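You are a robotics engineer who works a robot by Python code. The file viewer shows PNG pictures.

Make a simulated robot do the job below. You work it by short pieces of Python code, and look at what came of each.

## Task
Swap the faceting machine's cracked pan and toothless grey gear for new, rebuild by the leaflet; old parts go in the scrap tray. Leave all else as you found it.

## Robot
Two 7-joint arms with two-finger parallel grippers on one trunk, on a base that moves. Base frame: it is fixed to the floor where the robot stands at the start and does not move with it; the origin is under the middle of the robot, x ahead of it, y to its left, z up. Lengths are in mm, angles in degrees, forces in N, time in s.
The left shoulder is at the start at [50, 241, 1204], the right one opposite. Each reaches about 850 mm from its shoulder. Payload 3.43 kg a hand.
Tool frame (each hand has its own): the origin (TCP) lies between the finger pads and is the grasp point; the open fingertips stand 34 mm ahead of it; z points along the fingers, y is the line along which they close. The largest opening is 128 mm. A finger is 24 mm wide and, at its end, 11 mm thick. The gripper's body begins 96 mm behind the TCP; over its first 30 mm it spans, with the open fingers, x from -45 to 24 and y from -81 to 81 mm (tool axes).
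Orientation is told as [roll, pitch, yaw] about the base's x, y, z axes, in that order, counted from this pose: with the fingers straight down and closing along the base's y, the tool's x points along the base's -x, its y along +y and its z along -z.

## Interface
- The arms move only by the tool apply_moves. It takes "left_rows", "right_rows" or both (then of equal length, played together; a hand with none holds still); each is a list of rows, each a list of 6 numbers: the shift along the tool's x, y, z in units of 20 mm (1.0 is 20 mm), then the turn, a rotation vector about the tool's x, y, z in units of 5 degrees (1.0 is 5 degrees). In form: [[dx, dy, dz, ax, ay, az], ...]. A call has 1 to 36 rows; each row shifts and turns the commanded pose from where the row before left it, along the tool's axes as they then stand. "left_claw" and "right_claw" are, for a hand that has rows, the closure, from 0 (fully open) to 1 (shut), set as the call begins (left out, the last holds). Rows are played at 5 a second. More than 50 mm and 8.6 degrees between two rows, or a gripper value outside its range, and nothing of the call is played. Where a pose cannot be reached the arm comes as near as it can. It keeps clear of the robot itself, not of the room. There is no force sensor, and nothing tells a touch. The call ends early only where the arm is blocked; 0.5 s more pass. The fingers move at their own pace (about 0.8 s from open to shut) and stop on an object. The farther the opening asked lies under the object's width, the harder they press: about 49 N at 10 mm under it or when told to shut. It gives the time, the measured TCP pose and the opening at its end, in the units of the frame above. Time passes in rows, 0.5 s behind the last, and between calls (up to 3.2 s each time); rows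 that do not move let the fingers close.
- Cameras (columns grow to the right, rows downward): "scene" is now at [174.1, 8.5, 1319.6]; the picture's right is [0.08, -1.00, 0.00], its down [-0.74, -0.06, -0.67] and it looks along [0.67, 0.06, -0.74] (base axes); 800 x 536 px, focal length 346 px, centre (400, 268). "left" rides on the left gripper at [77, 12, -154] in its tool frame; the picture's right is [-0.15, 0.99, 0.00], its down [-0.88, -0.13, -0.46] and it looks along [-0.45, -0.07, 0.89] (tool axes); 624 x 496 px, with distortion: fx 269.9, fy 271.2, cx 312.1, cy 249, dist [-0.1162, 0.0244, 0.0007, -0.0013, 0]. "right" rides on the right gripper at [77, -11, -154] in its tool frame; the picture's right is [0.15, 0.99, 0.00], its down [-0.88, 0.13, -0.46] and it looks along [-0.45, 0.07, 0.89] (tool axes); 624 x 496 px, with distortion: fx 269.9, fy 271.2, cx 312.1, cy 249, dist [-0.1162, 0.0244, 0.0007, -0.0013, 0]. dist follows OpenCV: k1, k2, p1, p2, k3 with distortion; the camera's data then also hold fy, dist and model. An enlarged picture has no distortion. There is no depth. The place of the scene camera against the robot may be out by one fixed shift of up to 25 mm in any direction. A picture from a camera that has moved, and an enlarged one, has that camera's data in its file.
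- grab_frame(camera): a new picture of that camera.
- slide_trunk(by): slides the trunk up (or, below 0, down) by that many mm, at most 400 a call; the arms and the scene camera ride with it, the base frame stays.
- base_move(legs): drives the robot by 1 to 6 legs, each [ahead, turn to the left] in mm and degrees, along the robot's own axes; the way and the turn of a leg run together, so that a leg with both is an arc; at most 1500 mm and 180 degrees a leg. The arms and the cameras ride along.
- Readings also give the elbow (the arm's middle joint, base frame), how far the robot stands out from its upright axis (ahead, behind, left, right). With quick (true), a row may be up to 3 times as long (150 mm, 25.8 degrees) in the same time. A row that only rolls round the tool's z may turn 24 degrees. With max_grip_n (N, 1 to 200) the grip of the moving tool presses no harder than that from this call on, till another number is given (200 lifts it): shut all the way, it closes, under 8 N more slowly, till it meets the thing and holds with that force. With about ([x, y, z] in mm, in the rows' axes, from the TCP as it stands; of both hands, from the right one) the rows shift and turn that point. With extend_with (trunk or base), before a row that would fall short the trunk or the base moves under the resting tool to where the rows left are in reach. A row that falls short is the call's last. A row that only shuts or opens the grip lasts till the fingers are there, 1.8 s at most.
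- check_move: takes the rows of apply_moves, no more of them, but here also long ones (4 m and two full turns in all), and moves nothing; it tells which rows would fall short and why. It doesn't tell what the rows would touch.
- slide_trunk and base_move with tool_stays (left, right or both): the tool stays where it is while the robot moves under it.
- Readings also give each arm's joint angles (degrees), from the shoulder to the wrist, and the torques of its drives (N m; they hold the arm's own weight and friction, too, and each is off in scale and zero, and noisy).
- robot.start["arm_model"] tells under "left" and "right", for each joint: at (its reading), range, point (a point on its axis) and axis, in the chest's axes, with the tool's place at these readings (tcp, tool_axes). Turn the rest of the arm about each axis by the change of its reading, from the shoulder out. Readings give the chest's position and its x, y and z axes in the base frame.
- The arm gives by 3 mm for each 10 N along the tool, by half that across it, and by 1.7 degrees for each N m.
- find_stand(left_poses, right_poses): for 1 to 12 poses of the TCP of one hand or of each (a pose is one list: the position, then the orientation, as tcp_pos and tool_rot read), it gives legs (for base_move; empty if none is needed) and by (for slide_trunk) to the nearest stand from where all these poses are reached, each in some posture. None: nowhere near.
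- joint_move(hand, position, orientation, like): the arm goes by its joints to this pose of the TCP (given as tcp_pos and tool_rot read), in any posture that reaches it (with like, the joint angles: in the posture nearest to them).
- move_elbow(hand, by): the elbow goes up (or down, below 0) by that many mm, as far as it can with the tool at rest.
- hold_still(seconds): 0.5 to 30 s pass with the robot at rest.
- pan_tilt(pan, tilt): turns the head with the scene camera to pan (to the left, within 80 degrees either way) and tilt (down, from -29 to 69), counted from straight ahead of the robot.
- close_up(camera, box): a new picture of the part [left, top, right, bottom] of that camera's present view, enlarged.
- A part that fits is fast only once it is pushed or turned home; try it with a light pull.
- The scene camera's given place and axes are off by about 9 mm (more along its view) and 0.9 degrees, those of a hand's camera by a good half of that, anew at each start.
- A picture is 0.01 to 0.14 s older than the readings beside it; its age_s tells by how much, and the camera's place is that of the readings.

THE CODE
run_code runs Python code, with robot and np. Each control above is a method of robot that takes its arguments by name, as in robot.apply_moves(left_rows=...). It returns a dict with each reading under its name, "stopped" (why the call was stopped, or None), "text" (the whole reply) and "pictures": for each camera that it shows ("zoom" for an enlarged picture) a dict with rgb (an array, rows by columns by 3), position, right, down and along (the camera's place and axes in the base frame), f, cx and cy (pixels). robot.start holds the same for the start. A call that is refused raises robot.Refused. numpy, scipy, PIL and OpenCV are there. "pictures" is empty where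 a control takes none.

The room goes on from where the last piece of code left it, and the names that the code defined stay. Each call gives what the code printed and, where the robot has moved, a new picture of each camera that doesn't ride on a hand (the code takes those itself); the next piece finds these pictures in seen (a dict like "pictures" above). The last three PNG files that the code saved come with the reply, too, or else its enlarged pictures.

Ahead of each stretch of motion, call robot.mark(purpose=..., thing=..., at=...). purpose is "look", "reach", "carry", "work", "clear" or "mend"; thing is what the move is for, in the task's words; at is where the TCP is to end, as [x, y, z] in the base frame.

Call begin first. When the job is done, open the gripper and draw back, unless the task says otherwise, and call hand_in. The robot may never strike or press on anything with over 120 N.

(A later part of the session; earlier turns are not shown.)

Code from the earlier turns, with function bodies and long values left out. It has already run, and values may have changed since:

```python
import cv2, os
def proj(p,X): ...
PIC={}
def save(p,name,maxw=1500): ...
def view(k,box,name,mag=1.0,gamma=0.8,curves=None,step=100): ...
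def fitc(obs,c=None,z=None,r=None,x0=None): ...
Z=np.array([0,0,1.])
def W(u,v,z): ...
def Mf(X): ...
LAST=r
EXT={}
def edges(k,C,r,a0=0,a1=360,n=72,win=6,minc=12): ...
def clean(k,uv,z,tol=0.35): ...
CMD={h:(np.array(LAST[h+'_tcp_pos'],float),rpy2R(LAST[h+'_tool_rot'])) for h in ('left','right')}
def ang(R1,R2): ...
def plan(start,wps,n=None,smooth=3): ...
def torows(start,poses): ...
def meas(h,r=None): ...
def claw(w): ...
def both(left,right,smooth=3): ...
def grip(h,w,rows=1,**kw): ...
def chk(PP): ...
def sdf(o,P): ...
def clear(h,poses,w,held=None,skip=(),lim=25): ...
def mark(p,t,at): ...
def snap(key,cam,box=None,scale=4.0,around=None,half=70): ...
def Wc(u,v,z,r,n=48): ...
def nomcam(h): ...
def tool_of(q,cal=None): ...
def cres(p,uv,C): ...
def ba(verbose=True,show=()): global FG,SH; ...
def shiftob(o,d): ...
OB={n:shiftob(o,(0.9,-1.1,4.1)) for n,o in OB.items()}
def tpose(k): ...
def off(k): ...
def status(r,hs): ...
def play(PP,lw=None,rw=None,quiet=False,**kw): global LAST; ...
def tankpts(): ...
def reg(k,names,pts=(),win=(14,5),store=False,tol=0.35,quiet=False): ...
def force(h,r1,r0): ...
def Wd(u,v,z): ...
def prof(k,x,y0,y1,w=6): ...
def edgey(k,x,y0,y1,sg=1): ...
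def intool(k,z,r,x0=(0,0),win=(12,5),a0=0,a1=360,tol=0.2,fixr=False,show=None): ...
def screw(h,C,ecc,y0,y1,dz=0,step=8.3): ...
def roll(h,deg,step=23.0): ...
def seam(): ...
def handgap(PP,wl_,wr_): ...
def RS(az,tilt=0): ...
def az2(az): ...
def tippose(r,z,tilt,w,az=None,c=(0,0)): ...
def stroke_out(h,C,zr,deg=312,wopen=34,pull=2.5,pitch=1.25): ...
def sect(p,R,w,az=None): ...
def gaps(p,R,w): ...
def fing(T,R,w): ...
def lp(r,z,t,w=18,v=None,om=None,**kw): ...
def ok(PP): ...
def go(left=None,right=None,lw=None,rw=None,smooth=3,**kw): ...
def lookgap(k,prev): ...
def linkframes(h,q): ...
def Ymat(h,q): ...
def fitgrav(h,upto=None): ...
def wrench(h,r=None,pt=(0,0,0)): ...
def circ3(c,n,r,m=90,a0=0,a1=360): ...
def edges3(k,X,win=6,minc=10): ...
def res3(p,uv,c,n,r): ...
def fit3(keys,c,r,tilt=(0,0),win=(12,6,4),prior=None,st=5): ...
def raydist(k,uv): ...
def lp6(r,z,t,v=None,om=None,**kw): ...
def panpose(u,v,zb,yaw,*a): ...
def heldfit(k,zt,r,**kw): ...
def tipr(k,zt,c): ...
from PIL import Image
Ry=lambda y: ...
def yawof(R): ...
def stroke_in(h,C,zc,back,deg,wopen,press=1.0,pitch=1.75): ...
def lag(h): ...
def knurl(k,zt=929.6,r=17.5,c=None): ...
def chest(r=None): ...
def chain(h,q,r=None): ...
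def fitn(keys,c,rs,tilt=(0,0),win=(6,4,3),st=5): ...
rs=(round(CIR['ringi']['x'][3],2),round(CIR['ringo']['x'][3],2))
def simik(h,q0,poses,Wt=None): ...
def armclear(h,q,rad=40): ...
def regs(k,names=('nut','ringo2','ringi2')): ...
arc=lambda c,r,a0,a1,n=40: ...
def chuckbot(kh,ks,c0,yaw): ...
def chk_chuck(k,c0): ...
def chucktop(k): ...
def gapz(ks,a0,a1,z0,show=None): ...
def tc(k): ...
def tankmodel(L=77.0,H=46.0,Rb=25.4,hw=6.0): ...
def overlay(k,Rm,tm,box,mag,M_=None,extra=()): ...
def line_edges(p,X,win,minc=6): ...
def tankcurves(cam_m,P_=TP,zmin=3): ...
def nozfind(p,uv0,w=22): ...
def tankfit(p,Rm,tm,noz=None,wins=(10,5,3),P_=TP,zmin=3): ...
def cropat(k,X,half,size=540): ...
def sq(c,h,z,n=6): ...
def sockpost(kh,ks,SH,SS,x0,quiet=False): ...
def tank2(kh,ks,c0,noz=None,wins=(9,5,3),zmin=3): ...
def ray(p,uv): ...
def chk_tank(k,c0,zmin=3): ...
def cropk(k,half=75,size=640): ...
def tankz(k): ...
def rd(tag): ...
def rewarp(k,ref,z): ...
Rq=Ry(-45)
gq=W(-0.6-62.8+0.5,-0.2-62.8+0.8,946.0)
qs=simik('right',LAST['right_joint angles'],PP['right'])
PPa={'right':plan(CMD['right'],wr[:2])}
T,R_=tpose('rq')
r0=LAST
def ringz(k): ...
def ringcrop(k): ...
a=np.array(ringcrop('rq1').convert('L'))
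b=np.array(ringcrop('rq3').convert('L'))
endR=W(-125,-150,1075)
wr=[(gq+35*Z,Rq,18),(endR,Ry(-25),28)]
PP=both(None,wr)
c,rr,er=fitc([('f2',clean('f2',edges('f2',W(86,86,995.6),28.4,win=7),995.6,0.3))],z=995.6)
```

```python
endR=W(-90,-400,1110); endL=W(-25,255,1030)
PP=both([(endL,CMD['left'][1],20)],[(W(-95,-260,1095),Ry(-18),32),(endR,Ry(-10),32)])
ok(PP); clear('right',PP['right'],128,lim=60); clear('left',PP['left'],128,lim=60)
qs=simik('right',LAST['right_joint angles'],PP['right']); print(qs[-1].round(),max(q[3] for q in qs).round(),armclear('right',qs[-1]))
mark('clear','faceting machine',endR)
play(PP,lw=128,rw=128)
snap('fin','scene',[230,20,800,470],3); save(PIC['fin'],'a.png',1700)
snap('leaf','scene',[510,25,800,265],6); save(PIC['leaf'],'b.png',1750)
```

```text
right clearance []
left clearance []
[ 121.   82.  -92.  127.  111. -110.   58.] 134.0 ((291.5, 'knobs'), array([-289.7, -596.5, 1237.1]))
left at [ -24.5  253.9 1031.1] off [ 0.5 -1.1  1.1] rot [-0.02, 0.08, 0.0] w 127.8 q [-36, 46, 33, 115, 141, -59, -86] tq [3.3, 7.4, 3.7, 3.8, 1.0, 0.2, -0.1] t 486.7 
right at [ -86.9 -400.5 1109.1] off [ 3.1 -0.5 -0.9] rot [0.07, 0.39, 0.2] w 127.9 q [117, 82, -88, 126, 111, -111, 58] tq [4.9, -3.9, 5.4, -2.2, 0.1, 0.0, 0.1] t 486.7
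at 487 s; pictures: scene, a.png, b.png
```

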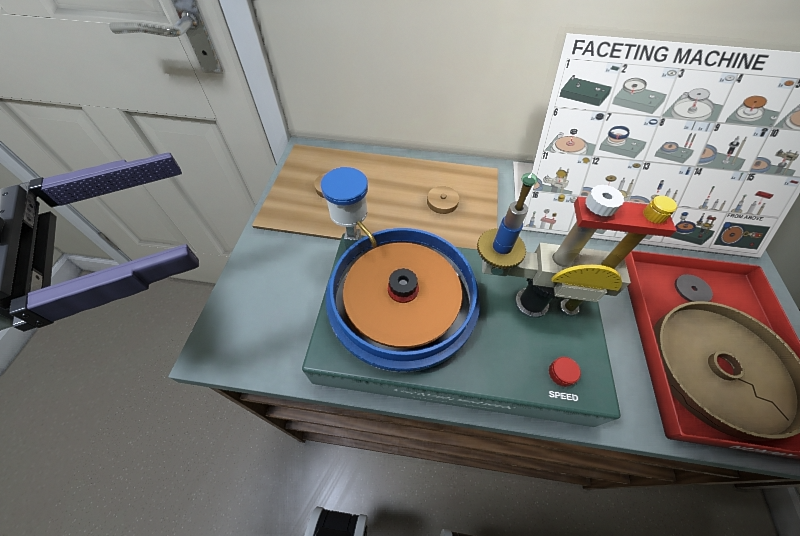

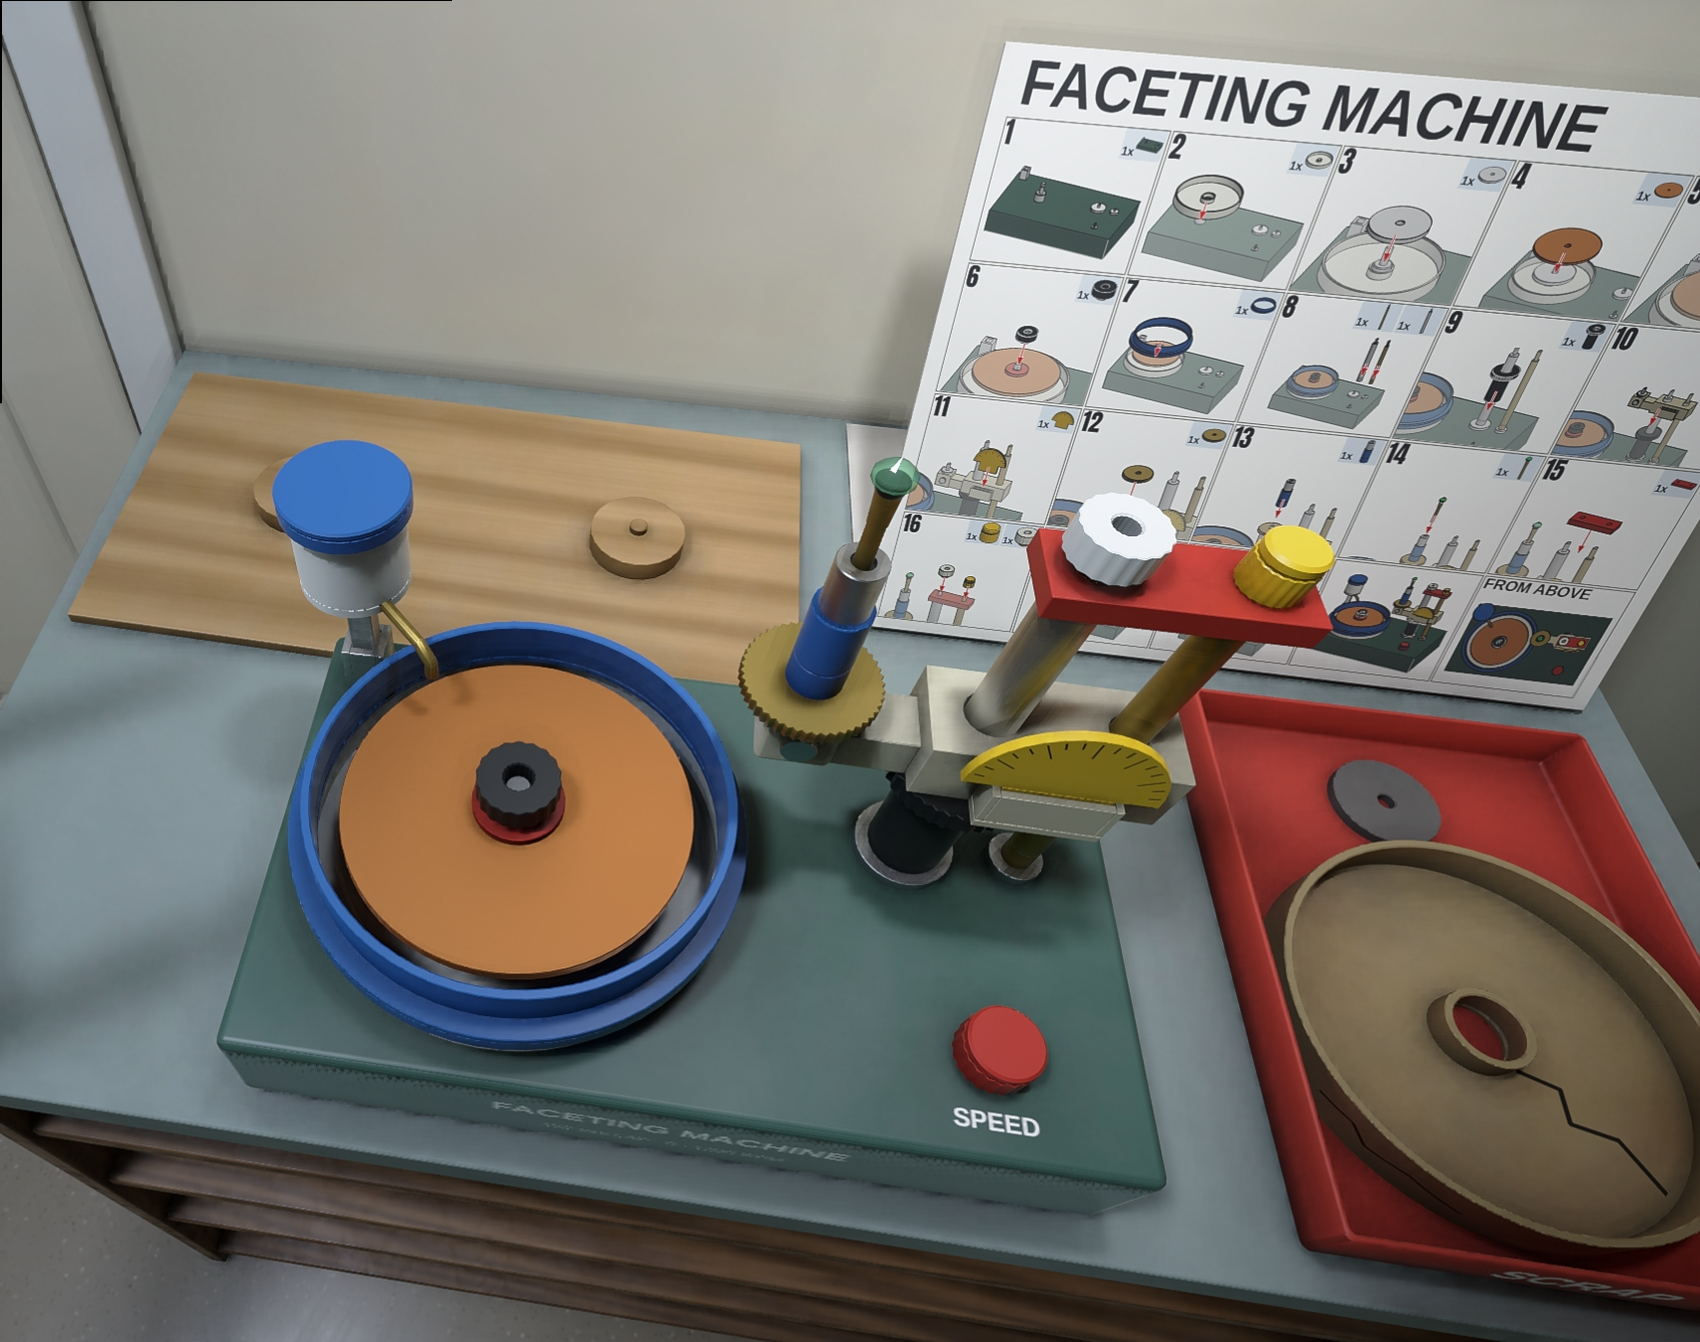

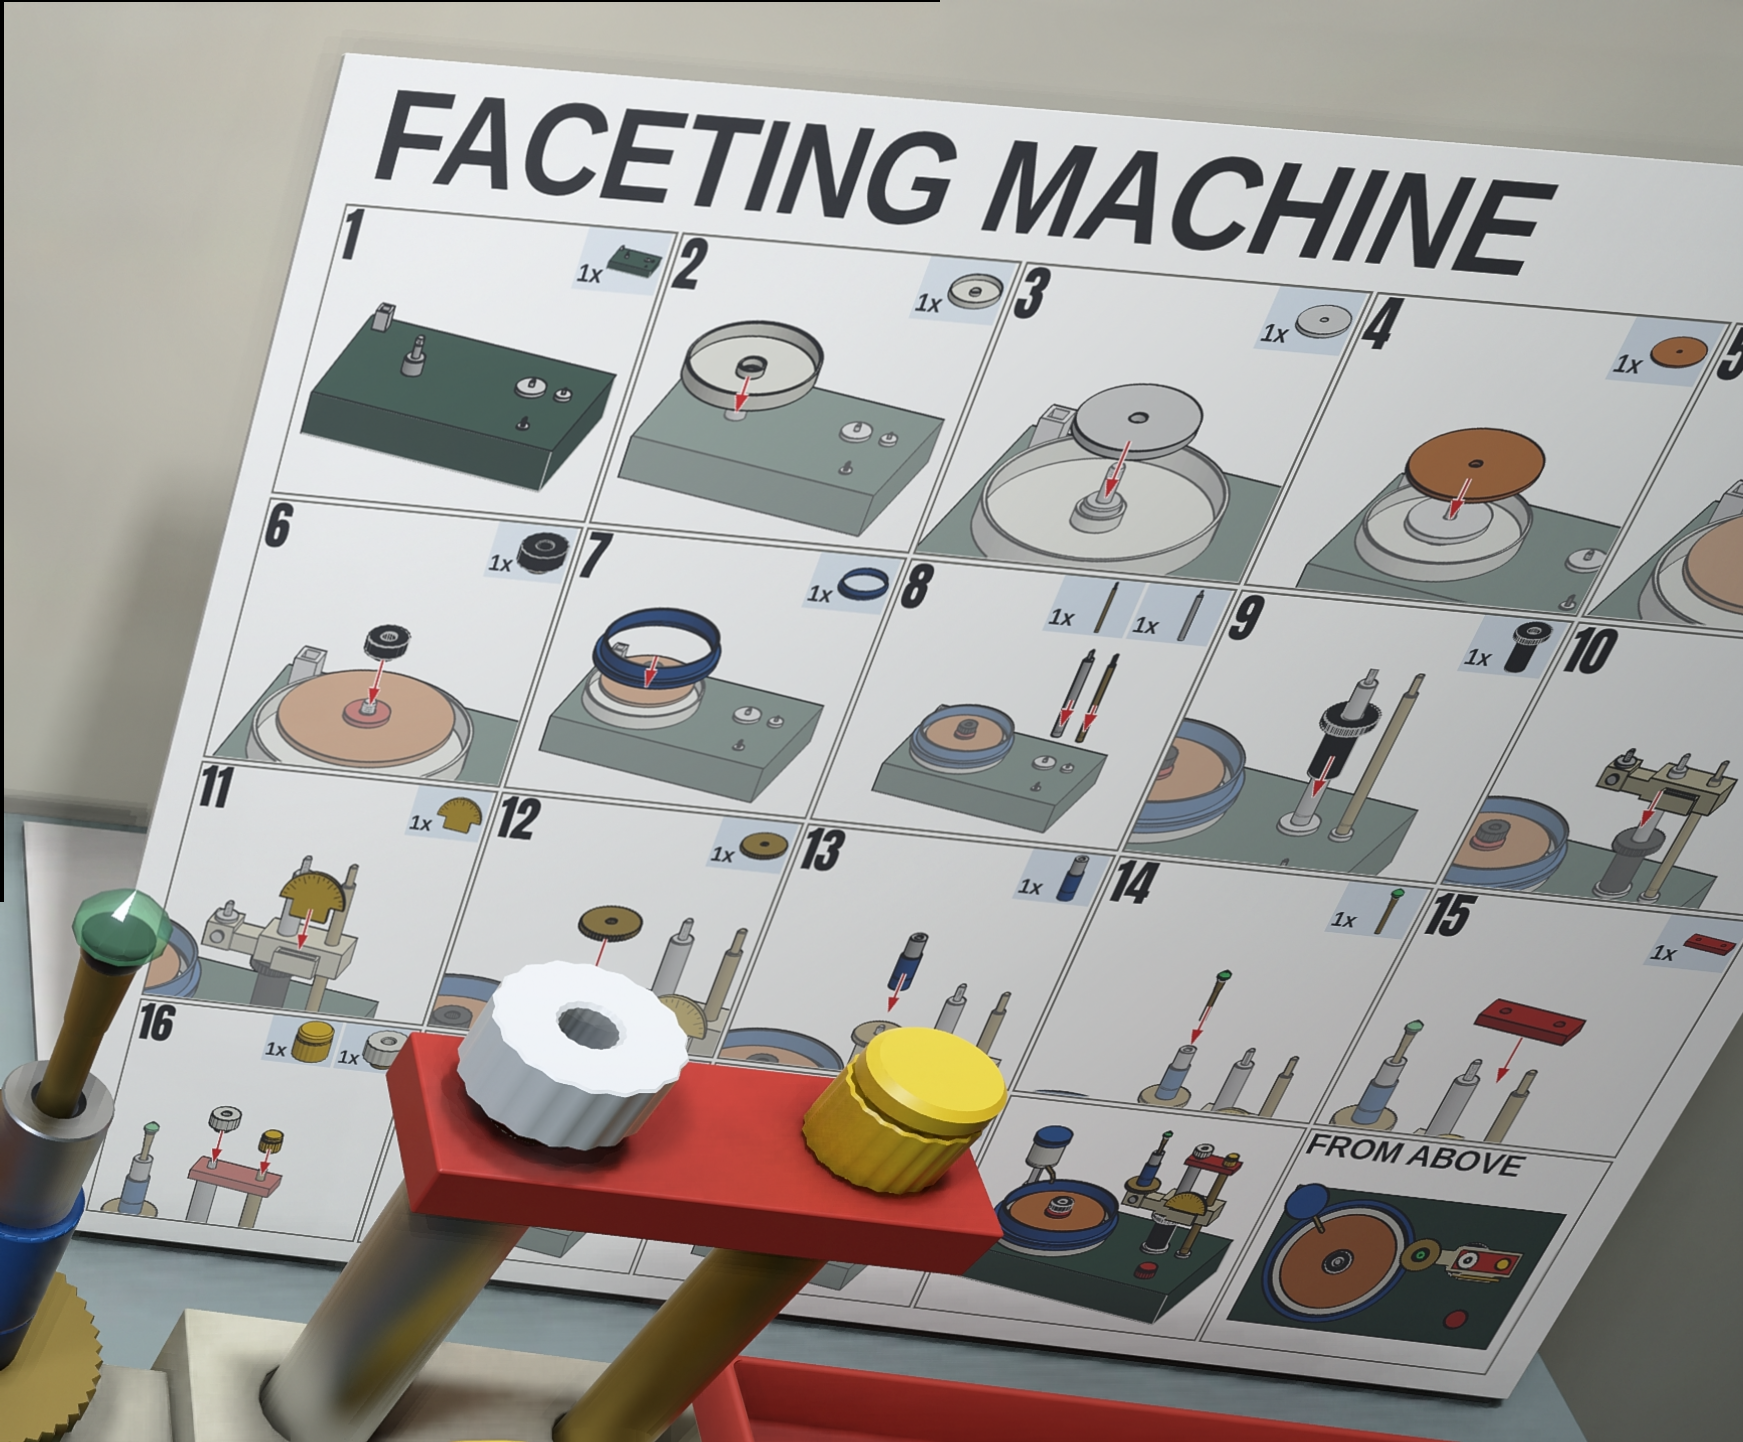

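```python
EXT['fin']=EXT['f2'].copy(); reg('fin',['nut','lap2'],win=(5,3),tol=0.5)
old=rewarp('s1','fin',950); new=PIC['fin']['rgb']
go_=cv2.cvtColor(old,cv2.COLOR_RGB2GRAY); gn=cv2.cvtColor(new,cv2.COLOR_RGB2GRAY)
im=np.stack([go_,gn,gn],2); h,w=gn.shape
Image.fromarray(im[int(h*.3):,int(w*.4):]).resize((1400,int(1400*h*.7/(w*.6)))).save('a.png')
```

```text
fin ext [-0.3, 0.08, -0.3, 0.02, 0.0, 0.0] {'nut': (68, 0.51), 'lap2': (72, 0.28)}
at 487 s; pictures: a.png
```

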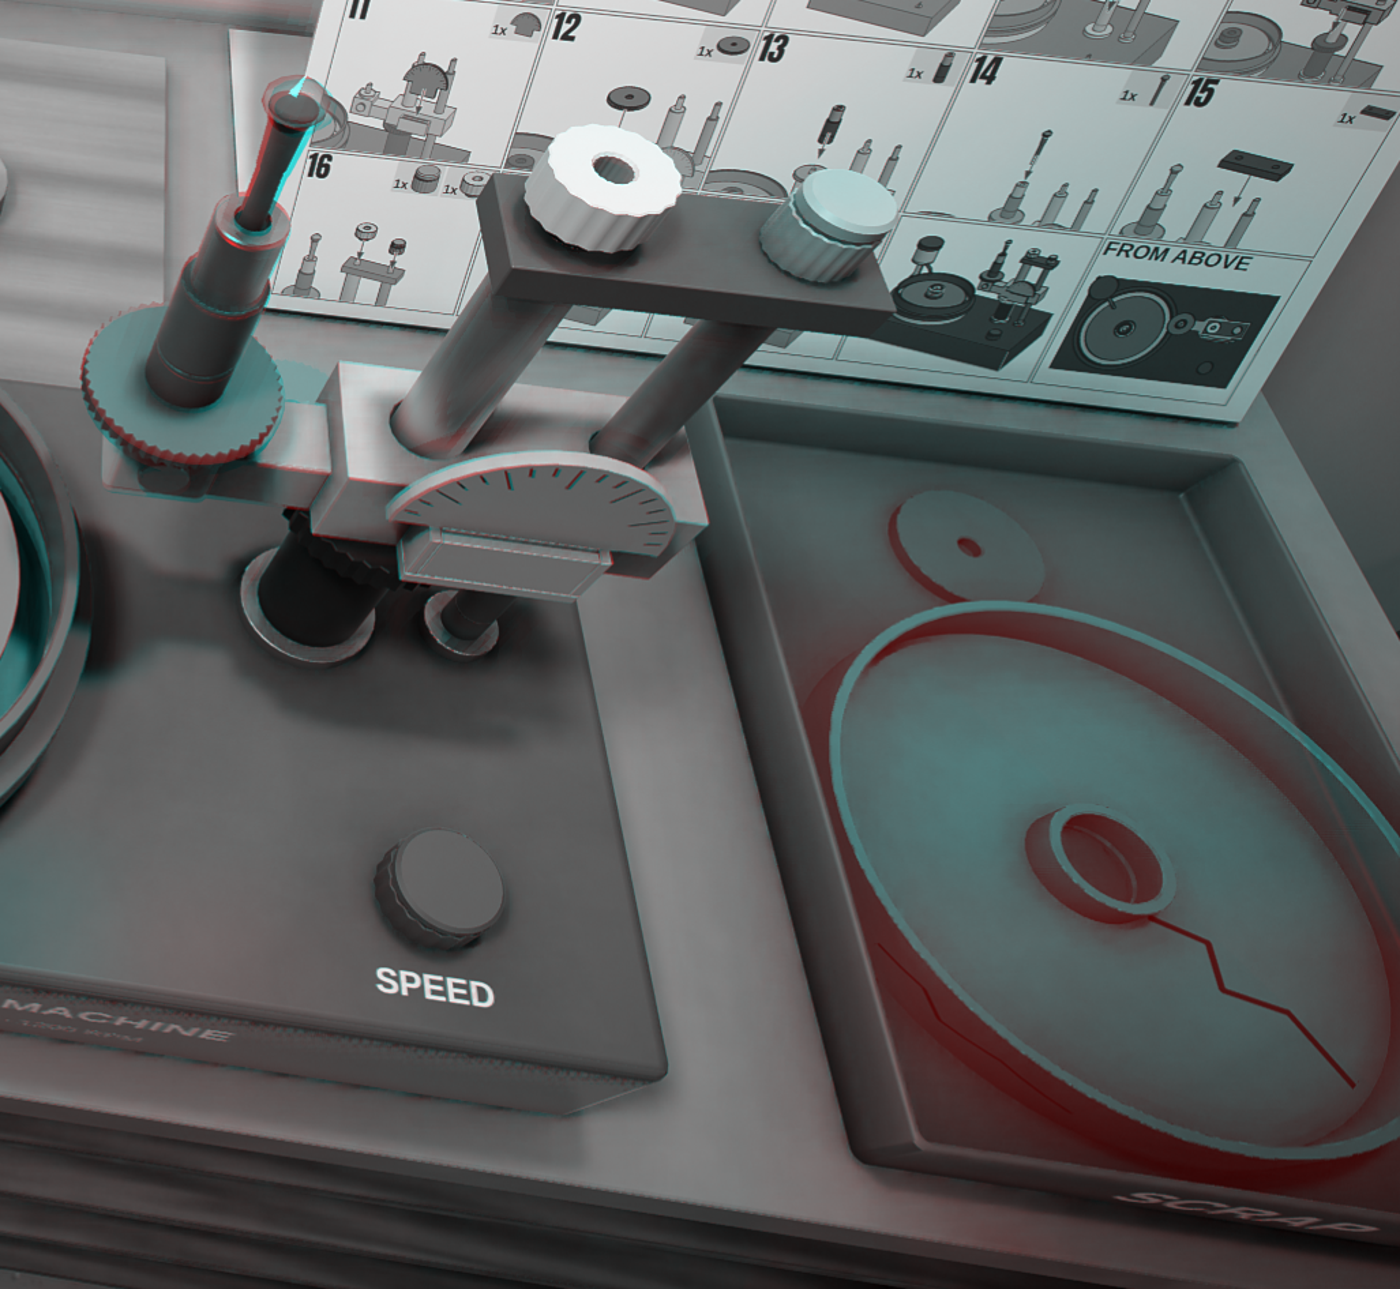

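Request:
hand_in()

```text
Handed in.
```

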